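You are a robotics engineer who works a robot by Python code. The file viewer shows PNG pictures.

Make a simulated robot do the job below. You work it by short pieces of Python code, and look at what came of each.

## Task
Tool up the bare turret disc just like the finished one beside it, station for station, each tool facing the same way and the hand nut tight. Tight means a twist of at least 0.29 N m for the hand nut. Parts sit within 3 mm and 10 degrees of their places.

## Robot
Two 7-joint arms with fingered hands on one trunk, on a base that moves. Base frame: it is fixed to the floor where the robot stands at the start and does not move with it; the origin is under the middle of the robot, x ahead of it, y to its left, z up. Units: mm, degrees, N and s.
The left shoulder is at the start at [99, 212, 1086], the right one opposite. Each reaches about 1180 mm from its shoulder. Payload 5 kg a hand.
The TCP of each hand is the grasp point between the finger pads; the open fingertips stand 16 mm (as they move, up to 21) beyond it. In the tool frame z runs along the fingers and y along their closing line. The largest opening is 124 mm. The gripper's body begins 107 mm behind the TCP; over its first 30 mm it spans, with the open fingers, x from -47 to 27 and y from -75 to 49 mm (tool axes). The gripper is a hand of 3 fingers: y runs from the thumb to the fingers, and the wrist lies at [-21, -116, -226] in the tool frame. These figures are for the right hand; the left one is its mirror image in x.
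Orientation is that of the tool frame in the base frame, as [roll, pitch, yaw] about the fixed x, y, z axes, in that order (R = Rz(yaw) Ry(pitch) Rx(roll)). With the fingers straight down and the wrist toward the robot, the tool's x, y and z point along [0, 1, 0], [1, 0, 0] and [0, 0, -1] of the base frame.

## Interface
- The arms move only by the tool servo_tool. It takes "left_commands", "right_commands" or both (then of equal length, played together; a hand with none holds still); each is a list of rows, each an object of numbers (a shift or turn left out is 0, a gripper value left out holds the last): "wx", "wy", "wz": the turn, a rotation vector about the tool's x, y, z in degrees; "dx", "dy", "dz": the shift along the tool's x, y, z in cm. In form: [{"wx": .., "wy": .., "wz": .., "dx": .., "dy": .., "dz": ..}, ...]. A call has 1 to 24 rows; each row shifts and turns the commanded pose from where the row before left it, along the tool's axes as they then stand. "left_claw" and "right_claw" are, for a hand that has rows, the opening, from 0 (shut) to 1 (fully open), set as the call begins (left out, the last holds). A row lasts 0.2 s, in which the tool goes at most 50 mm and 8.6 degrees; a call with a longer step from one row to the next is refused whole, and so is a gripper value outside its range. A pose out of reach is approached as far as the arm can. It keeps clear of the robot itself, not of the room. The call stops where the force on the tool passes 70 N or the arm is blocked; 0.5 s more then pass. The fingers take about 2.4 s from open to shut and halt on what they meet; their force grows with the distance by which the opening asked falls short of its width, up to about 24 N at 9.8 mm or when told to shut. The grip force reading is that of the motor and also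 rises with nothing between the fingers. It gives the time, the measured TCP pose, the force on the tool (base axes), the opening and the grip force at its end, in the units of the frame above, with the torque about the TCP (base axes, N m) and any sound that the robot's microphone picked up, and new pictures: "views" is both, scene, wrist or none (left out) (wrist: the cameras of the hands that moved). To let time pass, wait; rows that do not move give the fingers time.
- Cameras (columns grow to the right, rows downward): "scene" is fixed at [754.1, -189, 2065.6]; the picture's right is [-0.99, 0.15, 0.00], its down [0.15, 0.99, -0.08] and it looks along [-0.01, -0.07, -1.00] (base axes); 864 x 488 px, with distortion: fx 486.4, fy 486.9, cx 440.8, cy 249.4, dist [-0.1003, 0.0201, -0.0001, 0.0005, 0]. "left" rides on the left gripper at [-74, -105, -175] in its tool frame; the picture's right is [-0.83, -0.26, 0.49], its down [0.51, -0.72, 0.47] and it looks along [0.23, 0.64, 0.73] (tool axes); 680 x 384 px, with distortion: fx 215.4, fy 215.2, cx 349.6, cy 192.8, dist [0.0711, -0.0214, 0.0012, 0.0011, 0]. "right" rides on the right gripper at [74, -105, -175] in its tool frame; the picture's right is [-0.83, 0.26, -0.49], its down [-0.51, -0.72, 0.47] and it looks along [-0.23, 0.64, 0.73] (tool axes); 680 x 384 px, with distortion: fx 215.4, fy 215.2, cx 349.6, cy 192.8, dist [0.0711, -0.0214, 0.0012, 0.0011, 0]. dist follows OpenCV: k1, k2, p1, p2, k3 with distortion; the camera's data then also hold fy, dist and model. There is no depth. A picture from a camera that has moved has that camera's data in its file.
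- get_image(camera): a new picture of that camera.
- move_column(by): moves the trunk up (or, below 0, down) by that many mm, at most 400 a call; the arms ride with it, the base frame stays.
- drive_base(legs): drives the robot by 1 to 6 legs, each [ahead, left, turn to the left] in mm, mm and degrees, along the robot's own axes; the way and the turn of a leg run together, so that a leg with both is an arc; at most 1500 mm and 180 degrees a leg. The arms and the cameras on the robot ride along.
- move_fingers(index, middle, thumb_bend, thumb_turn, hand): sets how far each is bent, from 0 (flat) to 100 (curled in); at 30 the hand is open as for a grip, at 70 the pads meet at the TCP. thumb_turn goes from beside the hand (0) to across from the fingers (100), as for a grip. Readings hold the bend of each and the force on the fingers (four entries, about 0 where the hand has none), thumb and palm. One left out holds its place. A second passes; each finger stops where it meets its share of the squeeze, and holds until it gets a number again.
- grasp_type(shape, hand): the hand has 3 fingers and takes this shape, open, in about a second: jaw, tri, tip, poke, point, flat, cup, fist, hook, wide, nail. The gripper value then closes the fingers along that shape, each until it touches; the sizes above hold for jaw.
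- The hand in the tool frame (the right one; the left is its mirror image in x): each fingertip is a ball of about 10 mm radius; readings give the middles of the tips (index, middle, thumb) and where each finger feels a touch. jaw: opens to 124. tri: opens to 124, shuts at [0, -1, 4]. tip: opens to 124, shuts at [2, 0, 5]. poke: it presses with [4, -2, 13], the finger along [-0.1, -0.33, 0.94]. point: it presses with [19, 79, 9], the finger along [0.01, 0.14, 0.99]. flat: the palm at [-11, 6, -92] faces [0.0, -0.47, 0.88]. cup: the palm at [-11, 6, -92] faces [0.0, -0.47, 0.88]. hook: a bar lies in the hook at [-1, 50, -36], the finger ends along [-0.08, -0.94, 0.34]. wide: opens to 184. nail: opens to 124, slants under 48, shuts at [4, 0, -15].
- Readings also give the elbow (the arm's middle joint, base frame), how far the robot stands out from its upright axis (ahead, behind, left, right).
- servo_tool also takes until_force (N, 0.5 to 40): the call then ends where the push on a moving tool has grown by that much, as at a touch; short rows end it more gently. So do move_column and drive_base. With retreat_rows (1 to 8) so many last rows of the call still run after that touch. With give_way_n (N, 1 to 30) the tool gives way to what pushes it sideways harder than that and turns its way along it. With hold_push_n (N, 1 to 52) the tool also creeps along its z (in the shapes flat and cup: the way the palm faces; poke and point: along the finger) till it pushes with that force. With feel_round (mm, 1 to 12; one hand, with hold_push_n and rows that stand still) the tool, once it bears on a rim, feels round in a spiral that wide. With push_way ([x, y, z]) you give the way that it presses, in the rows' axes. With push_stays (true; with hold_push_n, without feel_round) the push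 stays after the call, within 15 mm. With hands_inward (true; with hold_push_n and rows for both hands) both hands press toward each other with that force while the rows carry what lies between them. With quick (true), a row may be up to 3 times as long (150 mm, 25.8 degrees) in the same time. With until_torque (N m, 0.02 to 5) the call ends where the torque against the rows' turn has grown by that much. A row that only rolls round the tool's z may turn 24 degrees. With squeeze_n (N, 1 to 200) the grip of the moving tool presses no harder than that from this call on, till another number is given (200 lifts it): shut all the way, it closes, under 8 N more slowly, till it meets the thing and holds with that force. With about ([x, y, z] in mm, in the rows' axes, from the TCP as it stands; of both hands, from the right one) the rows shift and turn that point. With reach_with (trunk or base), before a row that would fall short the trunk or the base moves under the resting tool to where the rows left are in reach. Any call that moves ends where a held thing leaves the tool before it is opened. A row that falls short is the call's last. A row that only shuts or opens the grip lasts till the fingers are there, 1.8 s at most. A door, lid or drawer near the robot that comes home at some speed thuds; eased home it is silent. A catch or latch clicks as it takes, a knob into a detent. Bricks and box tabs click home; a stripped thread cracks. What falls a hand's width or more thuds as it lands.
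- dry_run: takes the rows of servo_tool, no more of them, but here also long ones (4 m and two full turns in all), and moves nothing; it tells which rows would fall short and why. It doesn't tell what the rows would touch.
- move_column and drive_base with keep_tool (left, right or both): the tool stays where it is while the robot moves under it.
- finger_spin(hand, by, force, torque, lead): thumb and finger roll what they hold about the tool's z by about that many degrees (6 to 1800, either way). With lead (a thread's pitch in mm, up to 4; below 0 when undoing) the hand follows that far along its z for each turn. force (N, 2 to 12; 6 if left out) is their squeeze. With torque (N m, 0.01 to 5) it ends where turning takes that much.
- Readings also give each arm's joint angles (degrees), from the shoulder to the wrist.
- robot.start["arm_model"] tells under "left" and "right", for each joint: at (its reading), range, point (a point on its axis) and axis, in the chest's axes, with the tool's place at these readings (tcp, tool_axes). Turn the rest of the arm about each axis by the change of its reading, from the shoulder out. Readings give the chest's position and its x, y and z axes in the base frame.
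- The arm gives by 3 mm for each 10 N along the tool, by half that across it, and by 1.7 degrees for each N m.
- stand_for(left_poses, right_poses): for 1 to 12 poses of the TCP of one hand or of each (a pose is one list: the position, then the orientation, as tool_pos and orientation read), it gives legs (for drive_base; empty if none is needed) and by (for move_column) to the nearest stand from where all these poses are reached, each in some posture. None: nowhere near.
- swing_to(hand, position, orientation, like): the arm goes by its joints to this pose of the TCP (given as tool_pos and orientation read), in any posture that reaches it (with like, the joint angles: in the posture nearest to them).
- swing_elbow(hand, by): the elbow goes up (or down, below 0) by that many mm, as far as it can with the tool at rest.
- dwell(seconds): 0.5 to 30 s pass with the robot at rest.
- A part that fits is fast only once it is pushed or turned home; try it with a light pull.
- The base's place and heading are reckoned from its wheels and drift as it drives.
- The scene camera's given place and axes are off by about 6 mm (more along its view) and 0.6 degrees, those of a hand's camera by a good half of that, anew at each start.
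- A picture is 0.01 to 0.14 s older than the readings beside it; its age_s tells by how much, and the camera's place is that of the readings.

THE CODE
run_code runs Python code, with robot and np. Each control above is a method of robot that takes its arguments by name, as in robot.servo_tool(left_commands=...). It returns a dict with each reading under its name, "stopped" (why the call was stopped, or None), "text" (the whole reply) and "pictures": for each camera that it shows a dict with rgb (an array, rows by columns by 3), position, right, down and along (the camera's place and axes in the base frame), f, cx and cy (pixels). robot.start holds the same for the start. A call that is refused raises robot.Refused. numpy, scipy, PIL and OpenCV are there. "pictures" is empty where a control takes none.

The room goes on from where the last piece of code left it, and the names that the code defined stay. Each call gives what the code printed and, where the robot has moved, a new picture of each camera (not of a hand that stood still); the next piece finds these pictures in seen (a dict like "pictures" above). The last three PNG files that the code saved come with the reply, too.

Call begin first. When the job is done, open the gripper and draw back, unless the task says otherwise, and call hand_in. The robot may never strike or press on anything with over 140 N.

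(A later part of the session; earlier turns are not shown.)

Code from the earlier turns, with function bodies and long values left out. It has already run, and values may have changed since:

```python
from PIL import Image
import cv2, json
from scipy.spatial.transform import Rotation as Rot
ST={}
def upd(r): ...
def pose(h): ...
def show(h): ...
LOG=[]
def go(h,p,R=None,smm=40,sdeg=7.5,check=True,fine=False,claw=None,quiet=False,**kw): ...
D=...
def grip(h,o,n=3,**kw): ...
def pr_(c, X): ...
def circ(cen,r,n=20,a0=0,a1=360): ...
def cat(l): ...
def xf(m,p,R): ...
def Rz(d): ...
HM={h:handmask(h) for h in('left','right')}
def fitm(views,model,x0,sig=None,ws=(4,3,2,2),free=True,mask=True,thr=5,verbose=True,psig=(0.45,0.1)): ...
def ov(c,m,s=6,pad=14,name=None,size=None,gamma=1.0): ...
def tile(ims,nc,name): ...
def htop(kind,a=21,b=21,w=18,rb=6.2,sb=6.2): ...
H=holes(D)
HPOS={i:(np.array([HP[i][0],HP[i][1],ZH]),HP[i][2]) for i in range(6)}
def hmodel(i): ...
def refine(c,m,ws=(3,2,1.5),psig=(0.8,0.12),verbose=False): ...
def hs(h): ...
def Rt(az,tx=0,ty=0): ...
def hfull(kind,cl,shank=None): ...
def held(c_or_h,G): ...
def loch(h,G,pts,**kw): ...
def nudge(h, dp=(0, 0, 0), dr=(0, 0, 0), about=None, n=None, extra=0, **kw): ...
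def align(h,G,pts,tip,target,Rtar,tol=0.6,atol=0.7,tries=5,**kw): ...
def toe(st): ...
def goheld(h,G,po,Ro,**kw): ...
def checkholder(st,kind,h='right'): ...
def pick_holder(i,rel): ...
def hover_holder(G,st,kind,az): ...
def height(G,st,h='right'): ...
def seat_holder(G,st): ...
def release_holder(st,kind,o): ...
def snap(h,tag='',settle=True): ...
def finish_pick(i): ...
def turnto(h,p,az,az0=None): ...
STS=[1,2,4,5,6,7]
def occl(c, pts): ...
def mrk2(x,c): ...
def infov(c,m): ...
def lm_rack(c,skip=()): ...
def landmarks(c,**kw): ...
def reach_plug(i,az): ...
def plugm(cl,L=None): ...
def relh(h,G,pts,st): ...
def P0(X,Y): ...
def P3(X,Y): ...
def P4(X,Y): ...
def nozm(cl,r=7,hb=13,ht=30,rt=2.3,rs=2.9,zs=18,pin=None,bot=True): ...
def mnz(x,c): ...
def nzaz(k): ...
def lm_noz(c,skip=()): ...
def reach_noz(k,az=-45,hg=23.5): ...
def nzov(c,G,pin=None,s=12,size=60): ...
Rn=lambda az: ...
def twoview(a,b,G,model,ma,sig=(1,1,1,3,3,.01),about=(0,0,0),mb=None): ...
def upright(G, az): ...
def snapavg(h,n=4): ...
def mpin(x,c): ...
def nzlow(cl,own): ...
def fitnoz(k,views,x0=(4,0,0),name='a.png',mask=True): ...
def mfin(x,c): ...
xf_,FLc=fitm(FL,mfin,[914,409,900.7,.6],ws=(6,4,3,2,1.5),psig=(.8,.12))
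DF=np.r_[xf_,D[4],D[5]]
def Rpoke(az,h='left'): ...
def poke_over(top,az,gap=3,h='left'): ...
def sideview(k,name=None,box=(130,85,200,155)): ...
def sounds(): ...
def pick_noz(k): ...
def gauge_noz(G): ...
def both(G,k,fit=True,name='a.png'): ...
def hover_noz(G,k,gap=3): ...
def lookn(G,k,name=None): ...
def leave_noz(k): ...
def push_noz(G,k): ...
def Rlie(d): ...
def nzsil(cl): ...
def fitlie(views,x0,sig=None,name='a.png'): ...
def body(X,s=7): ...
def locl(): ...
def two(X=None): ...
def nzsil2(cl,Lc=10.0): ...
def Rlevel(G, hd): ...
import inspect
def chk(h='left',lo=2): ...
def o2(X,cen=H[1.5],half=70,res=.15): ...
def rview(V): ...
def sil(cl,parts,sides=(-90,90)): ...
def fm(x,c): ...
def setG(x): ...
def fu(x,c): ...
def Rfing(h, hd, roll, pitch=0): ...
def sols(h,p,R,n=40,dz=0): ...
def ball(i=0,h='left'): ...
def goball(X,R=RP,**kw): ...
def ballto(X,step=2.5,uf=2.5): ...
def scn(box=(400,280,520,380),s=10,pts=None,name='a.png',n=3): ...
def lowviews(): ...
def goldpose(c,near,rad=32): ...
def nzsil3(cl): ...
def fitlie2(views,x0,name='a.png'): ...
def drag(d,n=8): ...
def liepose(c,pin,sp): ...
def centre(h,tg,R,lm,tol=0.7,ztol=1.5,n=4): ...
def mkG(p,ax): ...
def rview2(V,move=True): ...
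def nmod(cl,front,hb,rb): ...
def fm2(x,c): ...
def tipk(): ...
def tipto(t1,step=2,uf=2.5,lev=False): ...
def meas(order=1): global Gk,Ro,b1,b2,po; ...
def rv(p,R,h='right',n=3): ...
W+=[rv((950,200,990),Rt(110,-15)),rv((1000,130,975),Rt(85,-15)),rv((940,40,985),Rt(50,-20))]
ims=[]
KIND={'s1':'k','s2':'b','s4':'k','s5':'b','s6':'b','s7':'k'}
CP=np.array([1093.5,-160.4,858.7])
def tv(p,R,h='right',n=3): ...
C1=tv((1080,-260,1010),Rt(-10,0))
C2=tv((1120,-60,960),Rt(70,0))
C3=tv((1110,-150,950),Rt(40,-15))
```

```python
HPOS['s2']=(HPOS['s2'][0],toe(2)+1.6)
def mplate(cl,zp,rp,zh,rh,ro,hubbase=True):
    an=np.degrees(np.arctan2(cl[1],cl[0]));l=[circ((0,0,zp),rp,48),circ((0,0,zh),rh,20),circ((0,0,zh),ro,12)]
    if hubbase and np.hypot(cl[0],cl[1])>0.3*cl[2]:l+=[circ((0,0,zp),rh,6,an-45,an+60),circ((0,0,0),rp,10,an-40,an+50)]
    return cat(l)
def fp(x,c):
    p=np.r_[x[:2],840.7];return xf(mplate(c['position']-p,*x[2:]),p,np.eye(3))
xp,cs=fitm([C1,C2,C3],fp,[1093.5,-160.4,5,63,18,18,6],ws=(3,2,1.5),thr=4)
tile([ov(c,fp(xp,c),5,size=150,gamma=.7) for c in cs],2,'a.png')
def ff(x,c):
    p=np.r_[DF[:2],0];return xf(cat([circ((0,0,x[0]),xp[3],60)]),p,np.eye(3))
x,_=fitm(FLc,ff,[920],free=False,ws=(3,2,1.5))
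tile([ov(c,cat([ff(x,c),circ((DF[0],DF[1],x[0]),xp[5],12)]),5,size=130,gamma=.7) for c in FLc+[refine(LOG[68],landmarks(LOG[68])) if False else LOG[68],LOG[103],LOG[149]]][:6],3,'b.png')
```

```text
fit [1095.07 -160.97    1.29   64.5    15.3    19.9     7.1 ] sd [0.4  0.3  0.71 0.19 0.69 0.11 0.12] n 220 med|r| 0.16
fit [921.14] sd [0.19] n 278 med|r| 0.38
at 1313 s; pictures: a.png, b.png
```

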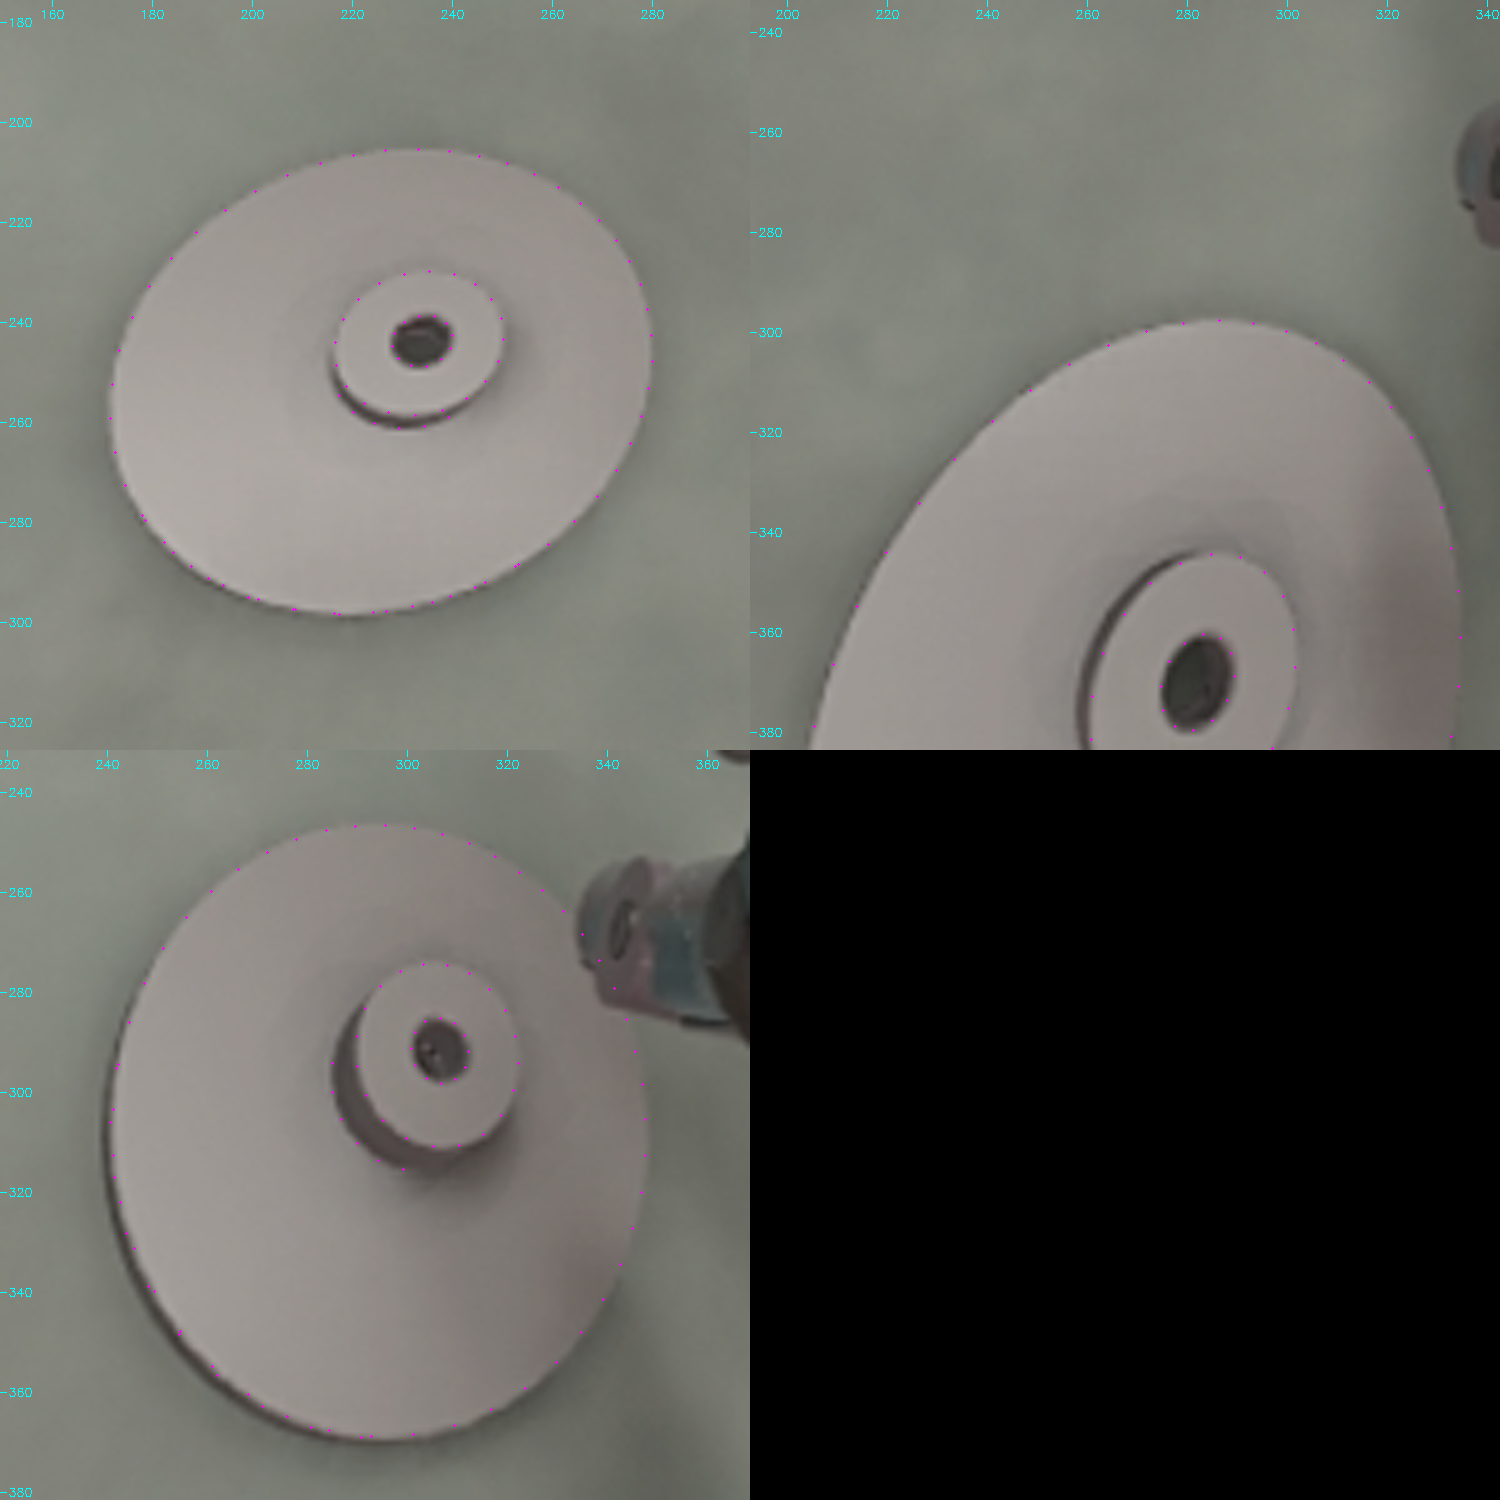

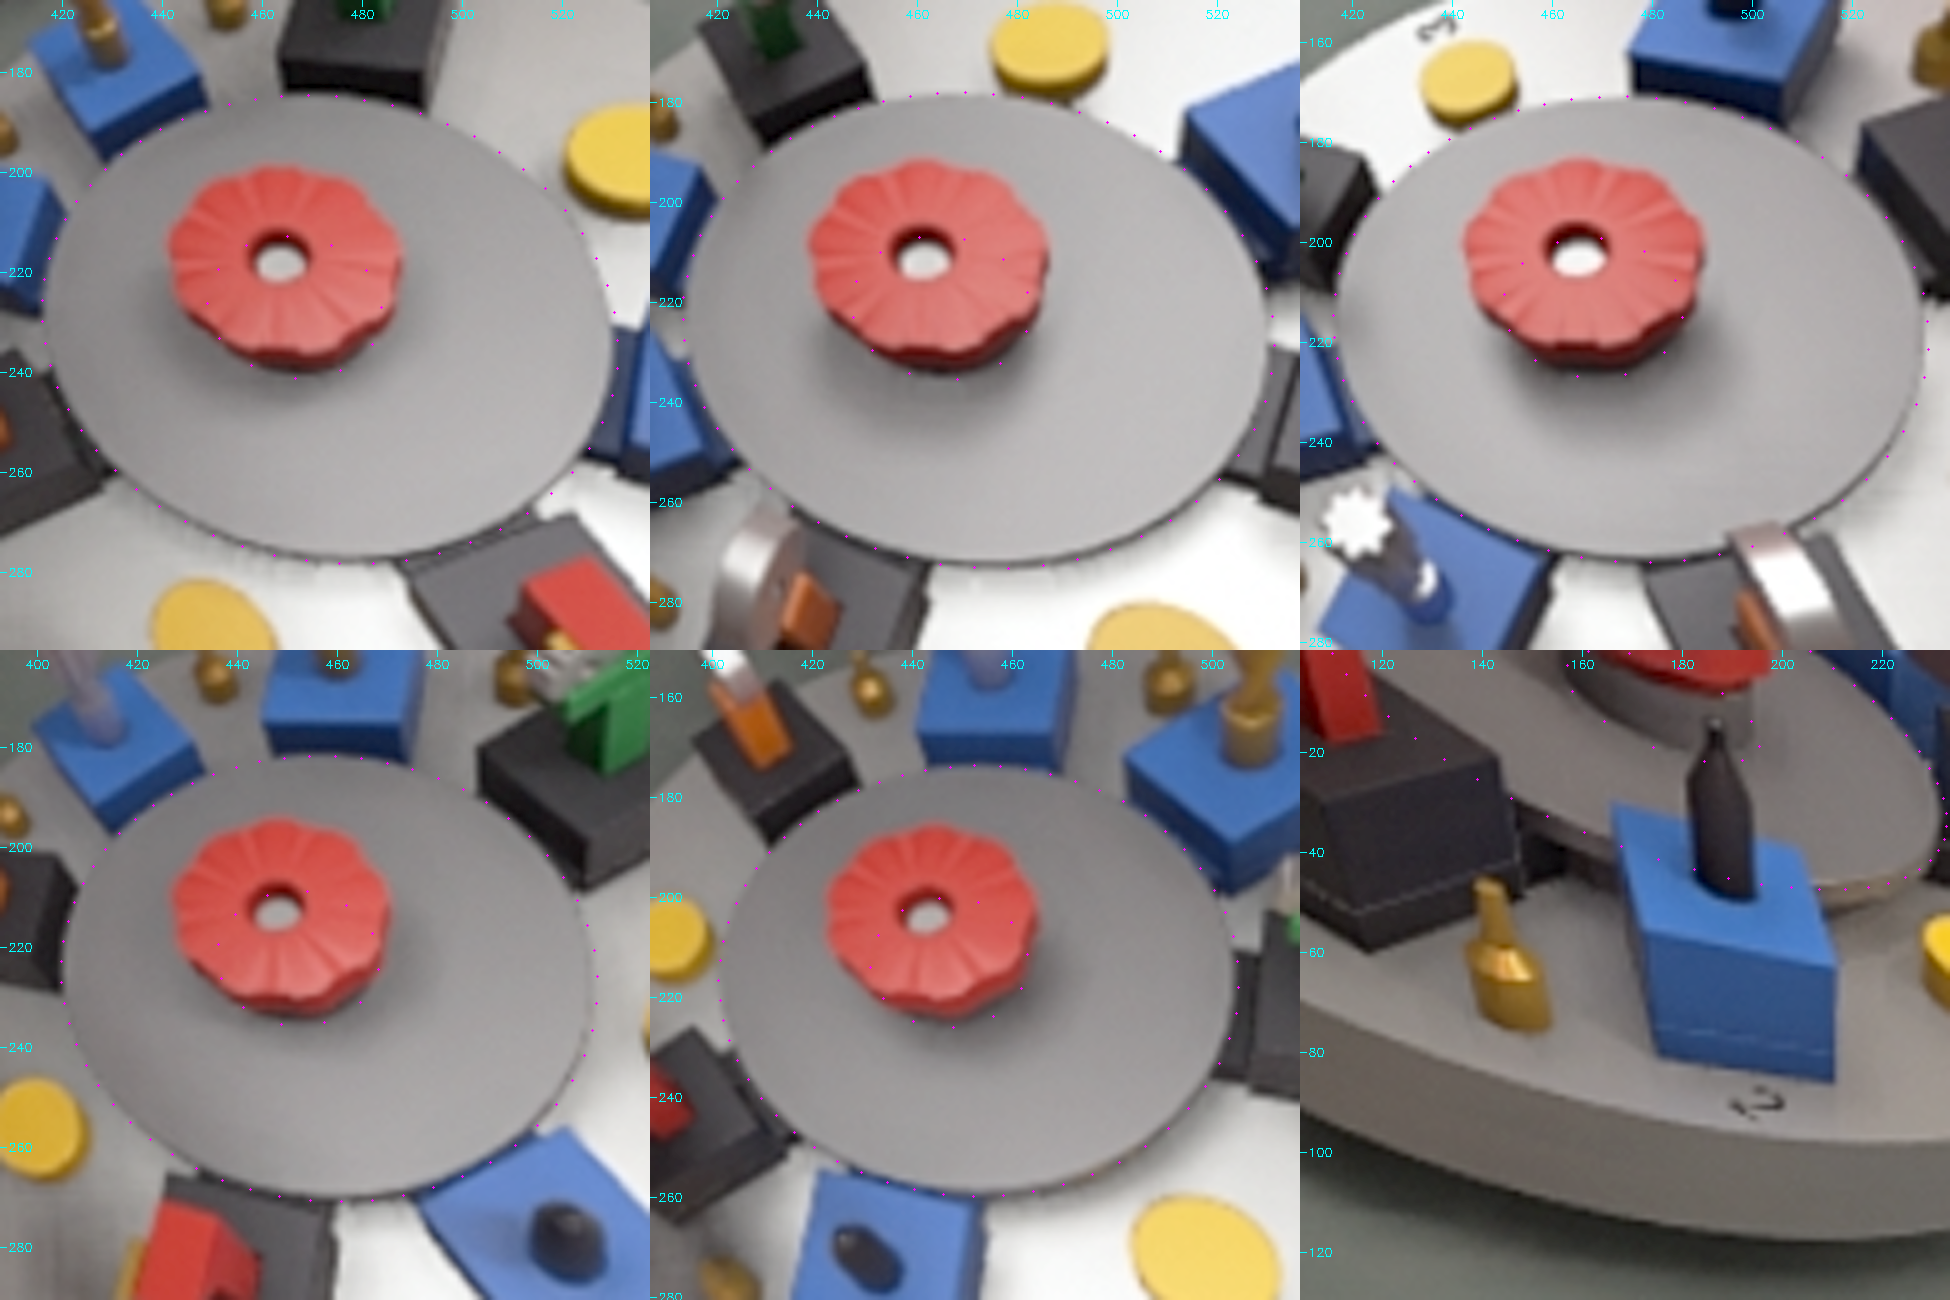

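```python
def fp2(x,c):
    p=np.r_[x[:2],840.7];return xf(mplate(c['position']-p,x[2],63.8,x[3],x[4],x[5]),p,np.eye(3))
xp,cs=fitm([C1,C2,C3],fp2,[1095,-161,4,18,19.7,7],ws=(3,2,1.5),thr=4,psig=(1,.15))
print([(c['position']-c0['position']).round(1) for c,c0 in zip(cs,(C1,C2,C3))])
```

```text
fit [1093.78 -161.02    3.86   17.6    19.73    7.03] sd [0.63 0.61 0.65 0.66 0.1  0.12] n 220 med|r| 0.13
[array([ 0.6, -0.5,  0.3]), array([-0.4,  0.1, -0.5]), array([-0.1,  0.6, -1.7])]
at 1313 s; pictures: none, as the robot has not moved
```

```python
PLT=np.array([1093.9,-161.0,840.7]);PD=(3.9,63.8,17.7,19.73,7.0)
def lm_plate(c):return infov(c,xf(mplate(c['position']-PLT,*PD),PLT,np.eye(3)))
Rp=Rt(60,-2);h='right'
tg=PLT*[1,1,0]-(Rp@[0,0.3,4.5])*[1,1,0]
go(h,tg+[0,0,930],Rp,smm=15);grip(h,0.46,n=5,squeeze_n=22)
go(h,tg+[0,0,885],Rp,smm=10)
e=centre(h,tg+[0,0,885],Rp,lm_plate,tol=1.2,ztol=3)
r=nudge(h,(0,0,-17),n=8,until_force=2.5);show(h)
if not r['stopped']:
    e=centre(h,tg+[0,0,867],Rp,lm_plate,tol=.8,ztol=2.5)
    r=nudge(h,(0,0,-9),n=10,until_force=2.5);show(h)
hs(h);c=snap(h);e=refine(c,lm_plate(c),verbose=True);print(e['pose'][0]-tg)
ov(e,lm_plate(e),6,gamma=.6,name='a.png');
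```

```text
right p=[1093.1 -161.8  931.1] az=60.0 z=[ 0.02  0.03 -1.  ] F=[ 0.1 -0.3  0.4] M=[-0.01 -0.03  0.02] open=32.3 gf=0.1 elbow=[ 610. -313. 1218.] q=[104, 34, -89, 42, 122, -59, -63] t=1314.0 stop=None
right p=[1095.5 -159.8  887.2] az=59.8 z=[ 0.02  0.03 -1.  ] F=[ 0.9 -0.9  0. ] M=[-0.03 -0.01 -0.01] open=56.5 gf=0.0 elbow=[ 621. -300. 1195.] q=[101, 32, -89, 38, 124, -58, -66] t=1317.7 stop=None
  err [-0.83 -0.03 -1.08] (59, 0.23)
right p=[1093.7 -160.5  870. ] az=59.8 z=[ 0.02  0.03 -1.  ] F=[-1.   1.1  0. ] M=[-0.02 -0.01 -0.02] open=56.5 gf=0.1 elbow=[ 618. -294. 1186.] q=[100, 31, -88, 37, 124, -58, -68] t=1320.3 stop=None
  err [ 1.26  0.41 -1.93] (46, 0.28)
  err [-0.18 -0.07  0.15] (48, 0.25)
right p=[1096.  -160.6  864.4] az=59.9 z=[ 0.02  0.03 -1.  ] F=[ 0.5 -0.1  0.4] M=[-0.    0.01 -0.02] open=56.7 gf=0.0 elbow=[ 620. -288. 1183.] q=[99, 30, -88, 35, 124, -58, -68] t=1323.8 stop=stopped in row 6 (right hand): the force on the tool changed by as much as was asked; the commanded pose now lies on the row's line, as far along as the tool got
  fingers [0.1, 0.0, 0.1, 0.0, 0.2, 0.0] [[11.8, 37.8, 5.8], [-13.6, 38.0, 5.4], [0.3, -40.0, 2.3]] [[3.4, -0.4, 12.1], None, None] | ["stopped in row 6 (right hand): the force on the tool changed by as much as was asked; the commanded pose now lies on the row's line, as far along as the tool got"]
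refine d [ 0.02 -0.75 -0.88 -0.02  0.    0.  ] sd [0.28 0.3  0.56 0.12 0.12 0.12] (47, 0.38)
[  0.61   0.01 864.29]
at 1324 s; pictures: scene, right, a.png
```

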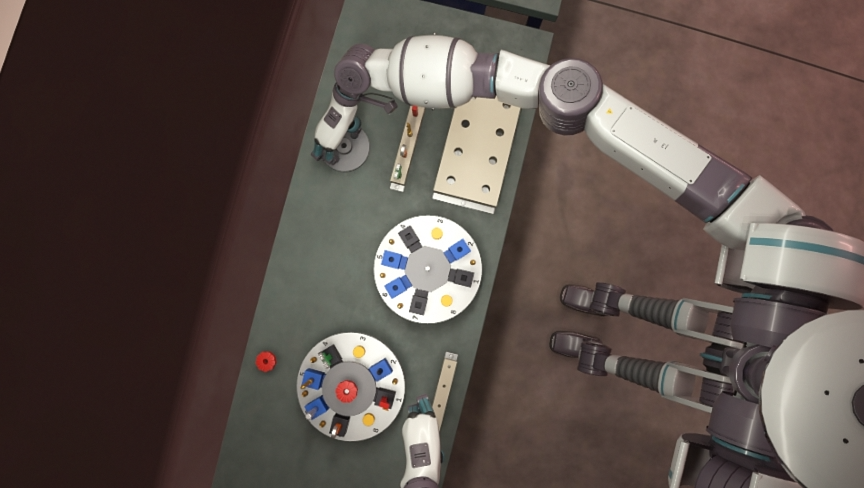

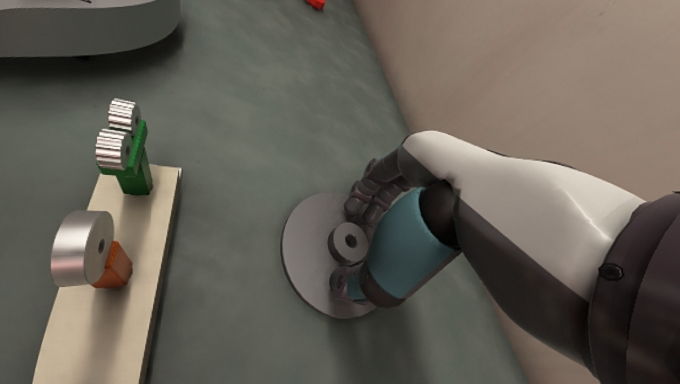

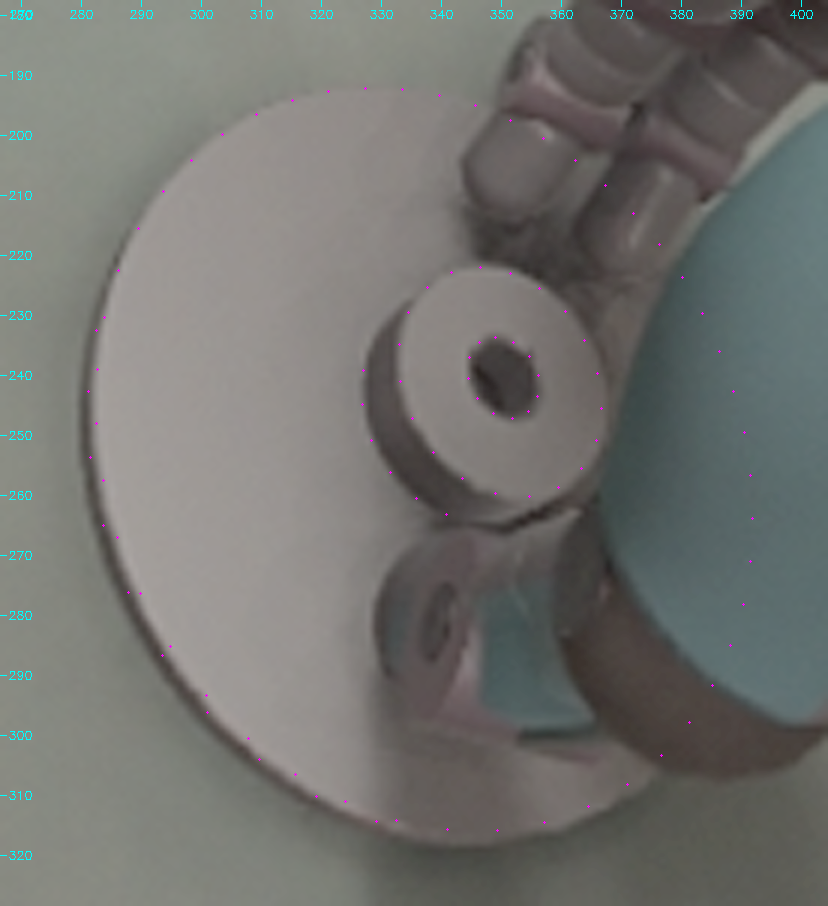

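```python
r=nudge(h,(-.3,0,-6),n=8,until_force=4);show(h);hs(h)
c=snap(h);e=refine(c,lm_plate(c),verbose=True);print(e['pose'][0]-tg)
```

```text
right p=[1094.7 -160.   864.8] az=59.9 z=[ 0.02  0.03 -1.  ] F=[0.4 0.5 2.1] M=[-0.08  0.02  0.01] open=57.4 gf=0.1 elbow=[ 620. -288. 1183.] q=[99, 30, -88, 35, 123, -58, -68] t=1326.0 stop=stopped in row 6 (right hand): the force on the tool changed by as much as was asked; the commanded pose now lies on the row's line, as far along as the tool got
  fingers [0.1, 0.0, 0.1, 0.0, 1.8, 0.0] [[11.8, 37.8, 5.8], [-13.6, 38.0, 5.4], [0.1, -39.7, 3.3]] [None, None, [5.2, -44.7, 17.1]] | ["stopped in row 6 (right hand): the force on the tool changed by as much as was asked; the commanded pose now lies on the row's line, as far along as the tool got"]
refine d [-0.06 -0.81 -0.88 -0.01 -0.    0.  ] sd [0.27 0.29 0.55 0.12 0.12 0.12] (46, 0.26)
[  0.34  -0.12 864.15]
at 1326 s; pictures: scene
```

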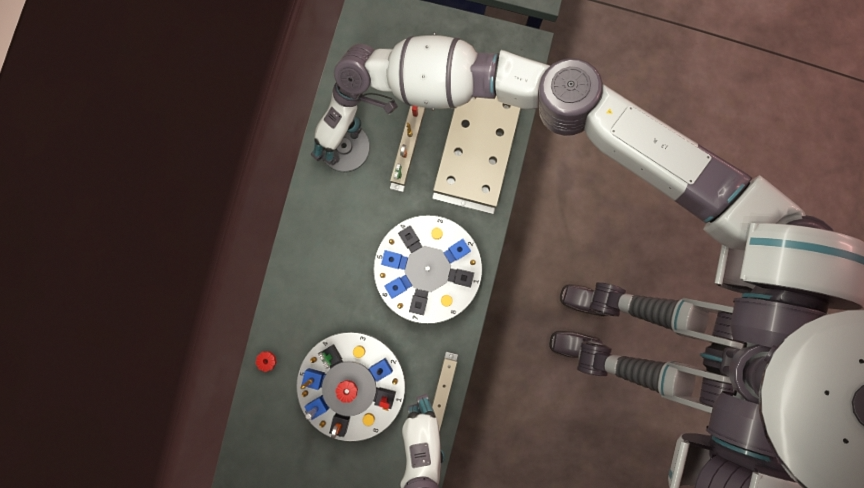

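```python
p,R=pose(h);piv=p+R@[0,-44,17]
nudge(h,(0,0,.5),R[:,0]*1.8,about=piv,n=2,extra=1);show(h);hs(h)
grip(h,0.0,n=8,squeeze_n=22);show(h);hs(h)
c=snap(h);e=refine(c,lm_plate(c));GP=(e['pose'][1].T@(PLT-e['pose'][0]),e['pose'][1].T.copy());print(GP[0])
nudge(h,(0,0,10),n=5);upd(robot.dwell(seconds=1.5));show(h);hs(h)
upd(robot.dwell(seconds=2));hs(h)
c=snapavg(h,2);po,Ro=held(c,GP);ov(c,xf(mplate(Ro.T@(c['position']-po),*PD),po,Ro),6,gamma=.6,name='a.png');
```

```text
right p=[1095.5 -160.3  862.7] az=59.9 z=[ 0. -0. -1.] F=[0.3 0.3 2.7] M=[-0.07  0.05 -0.03] open=57.1 gf=0.1 elbow=[ 620. -282. 1186.] q=[100, 30, -88, 34, 122, -59, -67] t=1327.3 stop=None
  fingers [0.0, 0.1, 0.0, 0.1, 2.1, 0.0] [[11.8, 37.8, 5.8], [-13.6, 38.0, 5.4], [-0.2, -38.8, 3.9]] [None, None, [4.9, -44.4, 16.2]] | []
right p=[1094.6 -159.5  864.1] az=59.8 z=[ 0.  0. -1.] F=[-1.3 -1.1  1.3] M=[-0.01  0.03 -0.02] open=30.4 gf=22.2 elbow=[ 620. -282. 1186.] q=[100, 30, -89, 34, 122, -58, -67] t=1329.8 stop=None
  fingers [11.5, 7.8, 0.0, 0.0, 21.2, 0.0] [[11.5, 23.1, 4.8], [-12.3, 21.5, 4.5], [0.2, -26.4, 2.9]] [[9.8, 17.8, 6.3], [-9.2, 16.1, 4.0], [-0.1, -21.5, 3.8]] | []
[ 0.32  0.47 21.47]
right p=[1096.3 -160.2  873.2] az=59.9 z=[ 0.  0. -1.] F=[ 0.2 -0.4 -3.5] M=[0.   0.02 0.03] open=30.5 gf=21.8 elbow=[ 622. -285. 1190.] q=[100, 30, -88, 36, 122, -59, -66] t=1333.2 stop=None
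  fingers [10.4, 9.6, 0.0, 0.1, 19.5, 0.0] [[11.5, 23.1, 4.8], [-12.3, 21.5, 4.5], [-0.9, -27.4, 2.7]] [[8.7, 17.6, 4.6], [-9.0, 16.7, 4.2], [-2.4, -20.2, 2.5]] | []
  fingers [12.2, 10.9, 0.0, 0.1, 20.0, 0.0] [[12.6, 22.7, 5.8], [-12.6, 21.6, 4.0], [-0.9, -27.4, 2.7]] [[9.5, 17.3, 4.9], [-7.5, 17.2, 4.5], [-1.6, -20.3, 2.4]] | []
at 1336 s; pictures: scene, right, a.png
```

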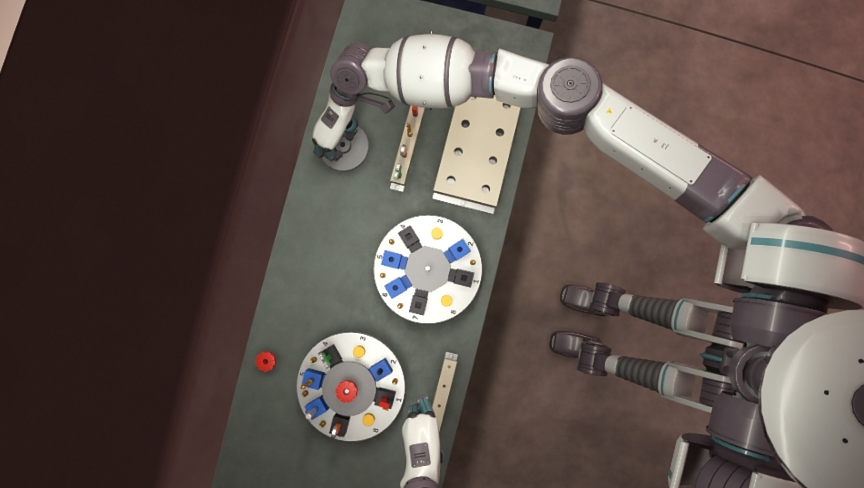

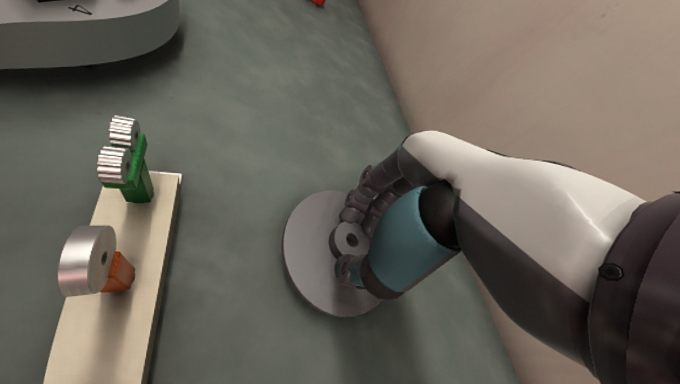

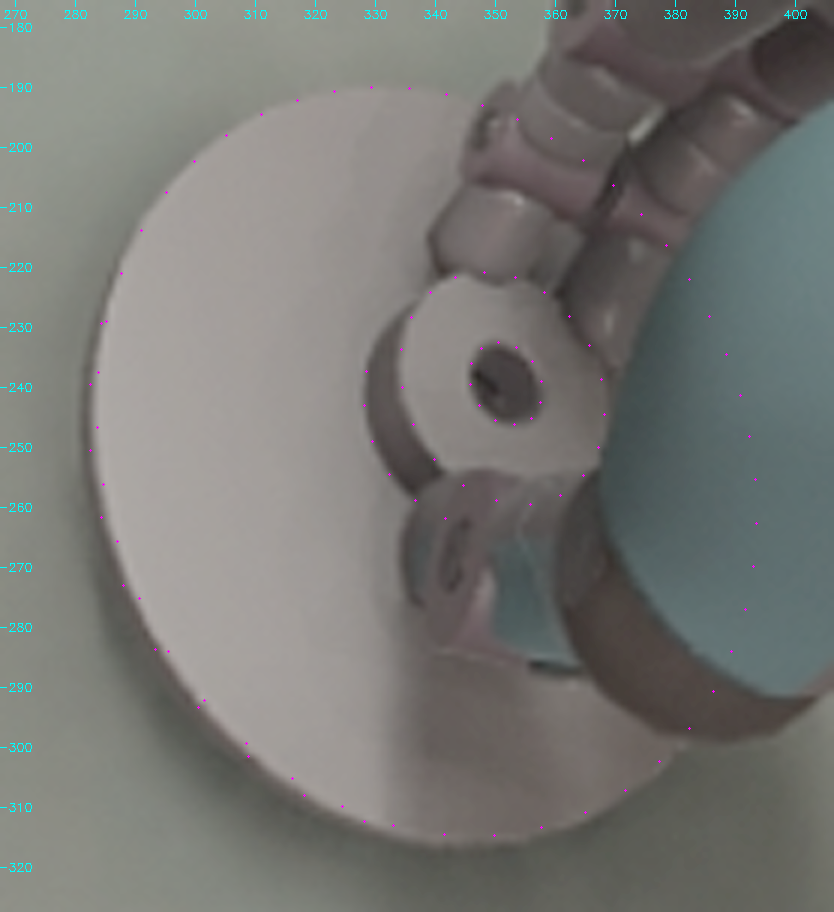

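```python
def plate_inhand(G,verbose=True):
    c=snapavg(h,2);c['mask']=HM[h];po,Ro=held(c,G);m0=mplate(Ro.T@(c['position']-po),*PD)
    def GG(x):return G[0]+x[:3],Rot.from_rotvec(np.radians([x[3],x[4],0])).as_matrix()@G[1]
    x,_=fitm([c],lambda x,cc:xf(m0,*held(c,GG(x))),np.zeros(5),sig=(1,1,1,2,2),free=False,mask='own',ws=(2.5,1.5,1.2),thr=4,verbose=verbose)
    return GG(x),c
G1,c=plate_inhand(GP)
for i in range(2):
    nudge(h,(-15,15,6),n=2);nudge(h,(15,-15,-6),n=2);upd(robot.dwell(seconds=4));hs(h)
    G1,c=plate_inhand(GP)
```

```text
fit [ 0.61 -0.13 -0.21 -0.52 -0.77] sd [0.24 0.4  0.66 0.63 0.81] n 49 med|r| 0.18
  fingers [12.2, 10.5, 0.0, 0.0, 19.1, 0.0] [[12.6, 22.7, 5.8], [-12.6, 21.6, 4.0], [0.7, -26.9, 3.1]] [[9.3, 17.6, 4.9], [-7.4, 17.0, 5.5], [0.3, -20.1, 3.3]] | []
fit [ 0.36 -0.21 -0.26 -0.5  -0.52] sd [0.24 0.4  0.66 0.61 0.81] n 49 med|r| 0.21
  fingers [13.5, 11.4, 0.1, 0.0, 19.6, 0.0] [[11.9, 23.2, 4.1], [-12.6, 21.6, 4.0], [0.3, -27.3, 3.6]] [[8.6, 16.7, 5.4], [-6.9, 16.7, 6.5], [0.1, -19.9, 4.3]] | []
fit [ 0.29 -0.21 -0.03 -0.7  -0.79] sd [0.24 0.4  0.65 0.66 0.8 ] n 47 med|r| 0.11
at 1349 s; pictures: scene
```

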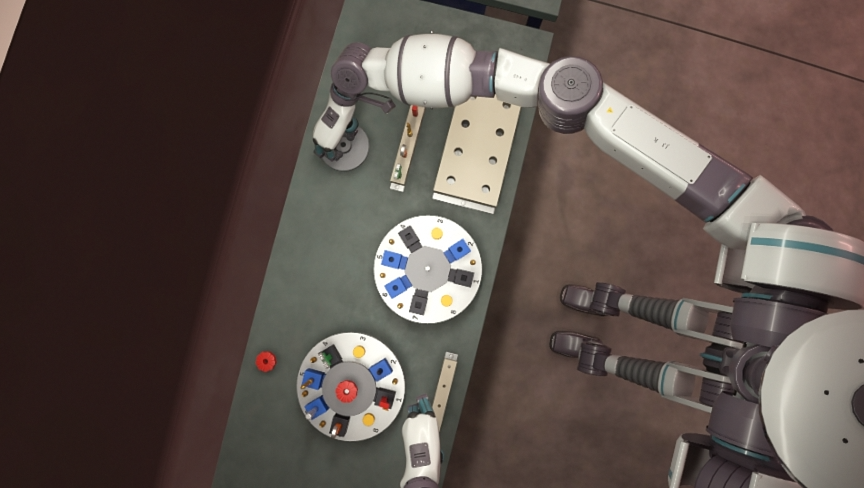

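```python
GP=G1
PBOX=np.vstack([circ((0,0,z),66,16)[0] for z in(0,4)])
def chk2(lo=12):
    f=ST[h+'_finger forces'];print('   ff',f,ST[h+'_opening'],ST[h+'_touch'][0],ST[h+'_touch'][2]);assert f[4]>lo and not ST['stopped']
go(h,(1060,50,885),smm=20,quiet=True);chk2()
go(h,(1020,70,988),smm=15,quiet=True);chk2()
Ro=upright(GP,60)
goheld(h,GP,[D[0],D[1],964],Ro,smm=15,quiet=True);chk2()
GP,c=plate_inhand(GP);Ro=upright(GP,60)
e,err=align(h,GP,PBOX,(0,0,0),[D[0],D[1],951],Ro,tol=0.5,atol=1.0,tries=6)
po,Ro_=held(e,GP);ov(e,cat([xf(mplate(Ro_.T@(e['position']-po),*PD),po,Ro_),landmarks(e)]),4,gamma=.6,name='a.png');show(h)
```

```text
ff [12.6, 8.3, 0.1, 0.1, 18.3, 0.1] 27.5 [8.5, 16.7, 4.1] [-0.2, -20.3, 4.0]
   ff [12.4, 9.1, 0.1, 0.0, 18.6, 0.1] 27.2 [8.9, 17.8, 4.8] [-1.3, -18.6, 4.0]
   ff [12.5, 9.2, 0.0, 0.0, 18.5, 0.0] 27.2 [8.3, 17.1, 5.1] [-1.3, -18.3, 4.2]
fit [-0.4  -0.1  -0.25  0.77  0.65] sd [0.26 0.41 0.65 0.61 0.82] n 47 med|r| 0.2
  align 0 err [  1.43  -0.33 -11.97] rot [ 0.25 -1.14 -0.1 ] (148, 0.17)
  align 1 err [ 0.12 -0.7  -0.59] rot [ 0.   -0.24 -0.11] (154, 0.2)
  align 2 err [-0.34  0.4  -0.7 ] rot [ 0.   -0.16 -0.1 ] (156, 0.18)
  align 3 err [-0.52  0.22  0.03] rot [ 0.16  0.14 -0.03] (157, 0.2)
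  align 4 err [-0.57  0.22  0.02] rot [ 0.16  0.15 -0.04] (156, 0.21)
  align 5 err [0.22 0.46 0.06] rot [ 0.21  0.21 -0.04] (156, 0.19)
right p=[804.   87.7 972.7] az=60.1 z=[ 0. -0. -1.] F=[ 0.3 -0.3 -2.7] M=[-0.    0.01  0.03] open=27.1 gf=22.1 elbow=[ 557. -396. 1319.] q=[120, 46, -110, 112, 83, -38, 10] t=1364.3 stop=None
at 1364 s; pictures: scene, right, a.png
```

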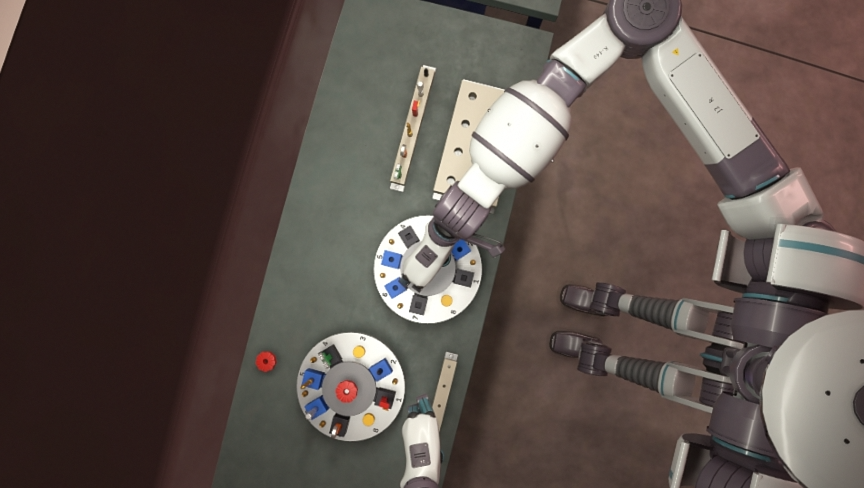

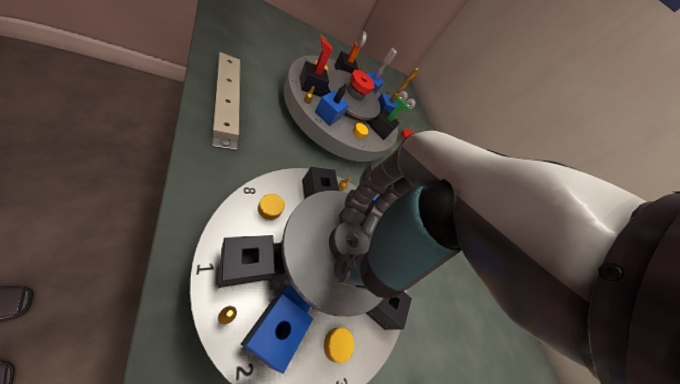

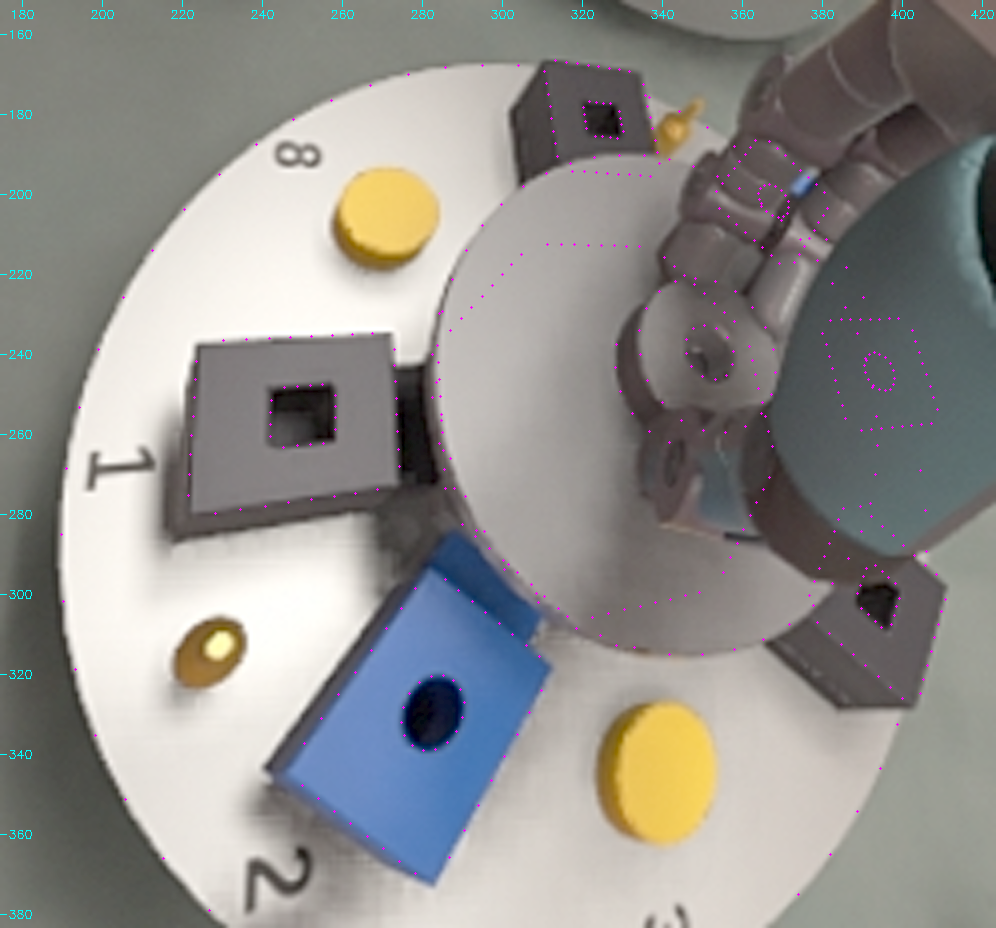

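```python
r=nudge(h,(0.1,0.2,-39),n=20,until_force=5);show(h);hs(h)
e=loch(h,GP,PBOX);po,Ro_=held(e,GP);print((po-[D[0],D[1],0]).round(2),e['q'],sounds())
ov(e,xf(mplate(Ro_.T@(e['position']-po),*PD),po,Ro_),6,gamma=.6,name='a.png');
```

```text
right p=[803.5  88.5 938.7] az=60.1 z=[ 0. -0. -1.] F=[ 0.2  1.1 -1.7] M=[ 0.01 -0.01 -0.01] open=26.6 gf=21.8 elbow=[ 567. -394. 1301.] q=[118, 45, -111, 110, 80, -35, 10] t=1369.1 stop=stopped in row 20 (right hand): the force on the tool changed by as much as was asked; the commanded pose now lies on the row's line, as far along as the tool got
  fingers [15.0, 10.9, 0.1, 0.0, 19.4, 0.0] [[13.8, 23.6, 4.1], [-12.1, 21.8, 5.4], [-0.1, -27.2, 4.3]] [[9.0, 16.5, 5.0], [-8.2, 16.5, 5.1], [0.6, -19.2, 3.6]] | ["stopped in row 20 (right hand): the force on the tool changed by as much as was asked; the commanded pose now lies on the row's line, as far along as the tool got"]
[  0.34  -0.15 916.71] (150, 0.23) []
at 1370 s; pictures: scene, right, a.png
```

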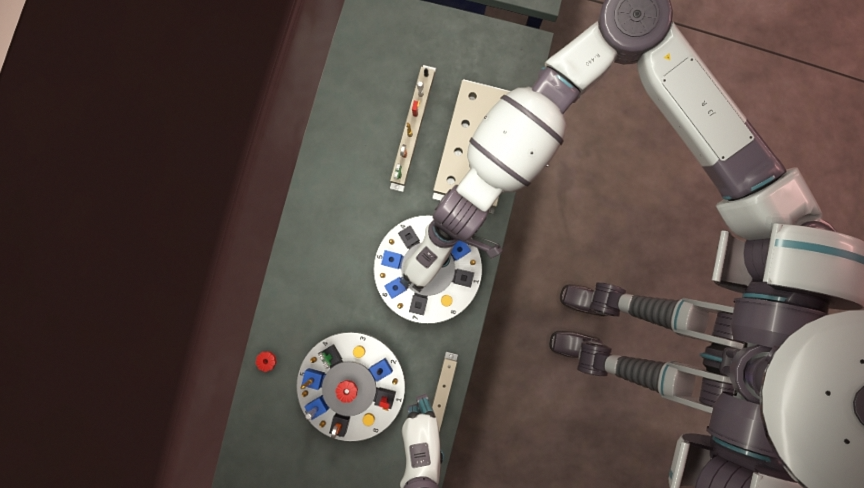

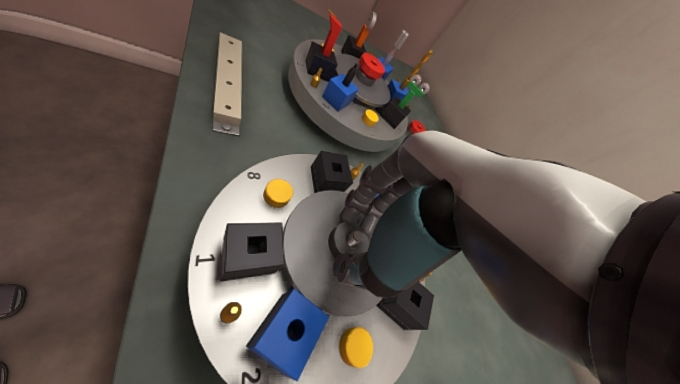

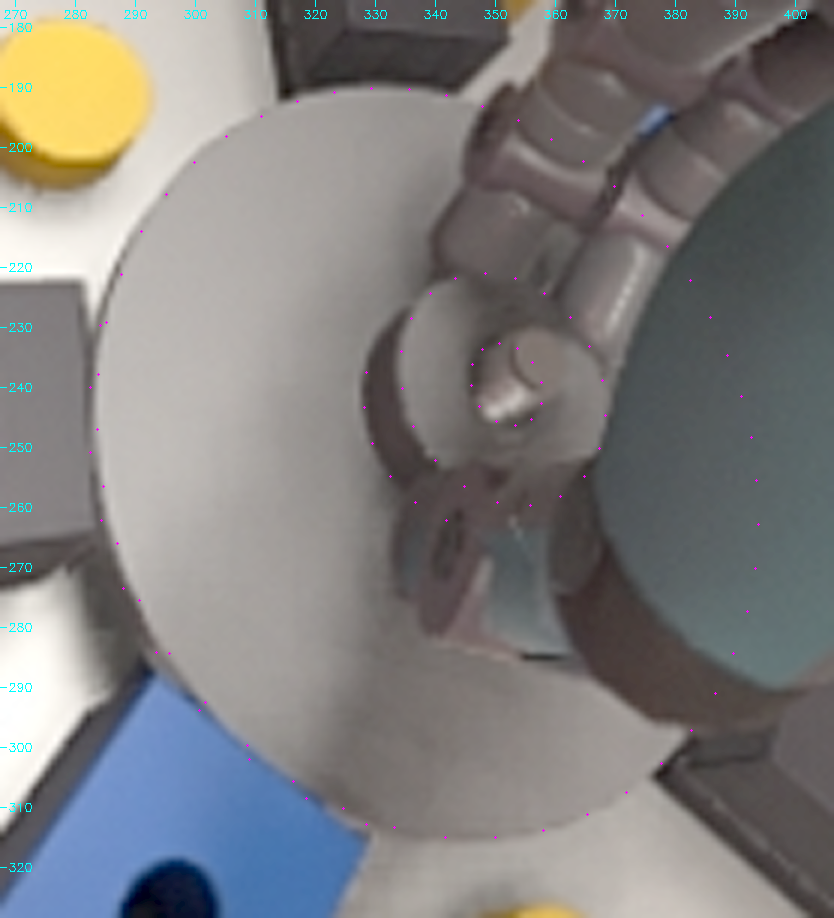

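```python
r=nudge(h,(0,0,-1.5),n=3);show(h)
grip(h,0.40,n=4);hs(h)
r=nudge(h,(0,0,45),n=8,until_force=4);show(h)
CLAMP_ON=True
W=[rv((850,150,1000),Rt(60,-5)),rv((870,110,990),Rt(30,-25)),rv((820,190,1000),Rt(115,-20))]
def fp3(x,c):
    p=np.r_[x[:3]];an=np.degrees(np.arctan2(*(c['position']-p)[1::-1]))
    m=cat([circ((0,0,3.9),63.8,48),circ((0,0,17.7),19.73,20),circ((0,0,3.9),19.73,6,an-45,an+60)]);m=xf(m,p,np.eye(3));return m
x,_=fitm(W,fp3,[D[0],D[1],916.3],free=False,ws=(2.5,1.5,1.2));print(x-[D[0],D[1],0])
PLATE=x.copy()
xs,_=fitm(W,lambda x,c:circ(x[:3],x[3],12),[D[0],D[1],946.8,4.9],free=False,ws=(2,1.5));print(xs)
tile([ov(c,cat([fp3(x,c),circ(xs[:3],xs[3],12)]),4,size=200,gamma=.7) for c in W],2,'a.png')
```

```text
right p=[803.4  88.5 938.5] az=60.1 z=[ 0.01 -0.   -1.  ] F=[1.5 0.2 1.9] M=[-0.03 -0.04  0.01] open=26.6 gf=21.7 elbow=[ 567. -394. 1301.] q=[118, 45, -111, 110, 80, -35, 11] t=1370.4 stop=None
  fingers [0.0, 0.1, 0.1, 0.0, 0.0, 0.0] [[11.5, 35.6, 5.8], [-12.3, 35.0, 5.0], [0.7, -36.1, 3.8]] [[9.3, 17.4, 5.2], [-8.2, 16.6, 5.9], [0.1, -18.7, 3.9]] | []
right p=[801.4  89.6 982.1] az=60.1 z=[ 0. -0. -1.] F=[-0.5 -0.6  0.3] M=[ 0.   -0.01  0.  ] open=50.0 gf=0.1 elbow=[ 558. -399. 1320.] q=[121, 46, -110, 112, 84, -38, 10] t=1375.1 stop=None
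refine d [-0.32 -0.35  0.34 -0.09  0.08 -0.01] sd [0.16 0.16 0.22 0.09 0.1  0.05] (153, 0.17)
refine d [-0.42 -0.07  0.41 -0.    0.05  0.03] sd [0.18 0.16 0.19 0.09 0.09 0.08] (143, 0.19)
refine d [ 0.15 -0.23 -0.73 -0.05 -0.03 -0.22] sd [0.14 0.14 0.22 0.1  0.08 0.05] (136, 0.16)
fit [802.52  88.43 917.91] sd [0.07 0.07 0.16] n 147 med|r| 0.19
[ -0.51  -0.49 917.91]
fit [802.98  89.08 946.62   4.93] sd [0.14 0.12 0.27 0.08] n 36 med|r| 0.11
[802.98  89.08 946.62   4.93]
at 1382 s; pictures: scene, right, a.png
```

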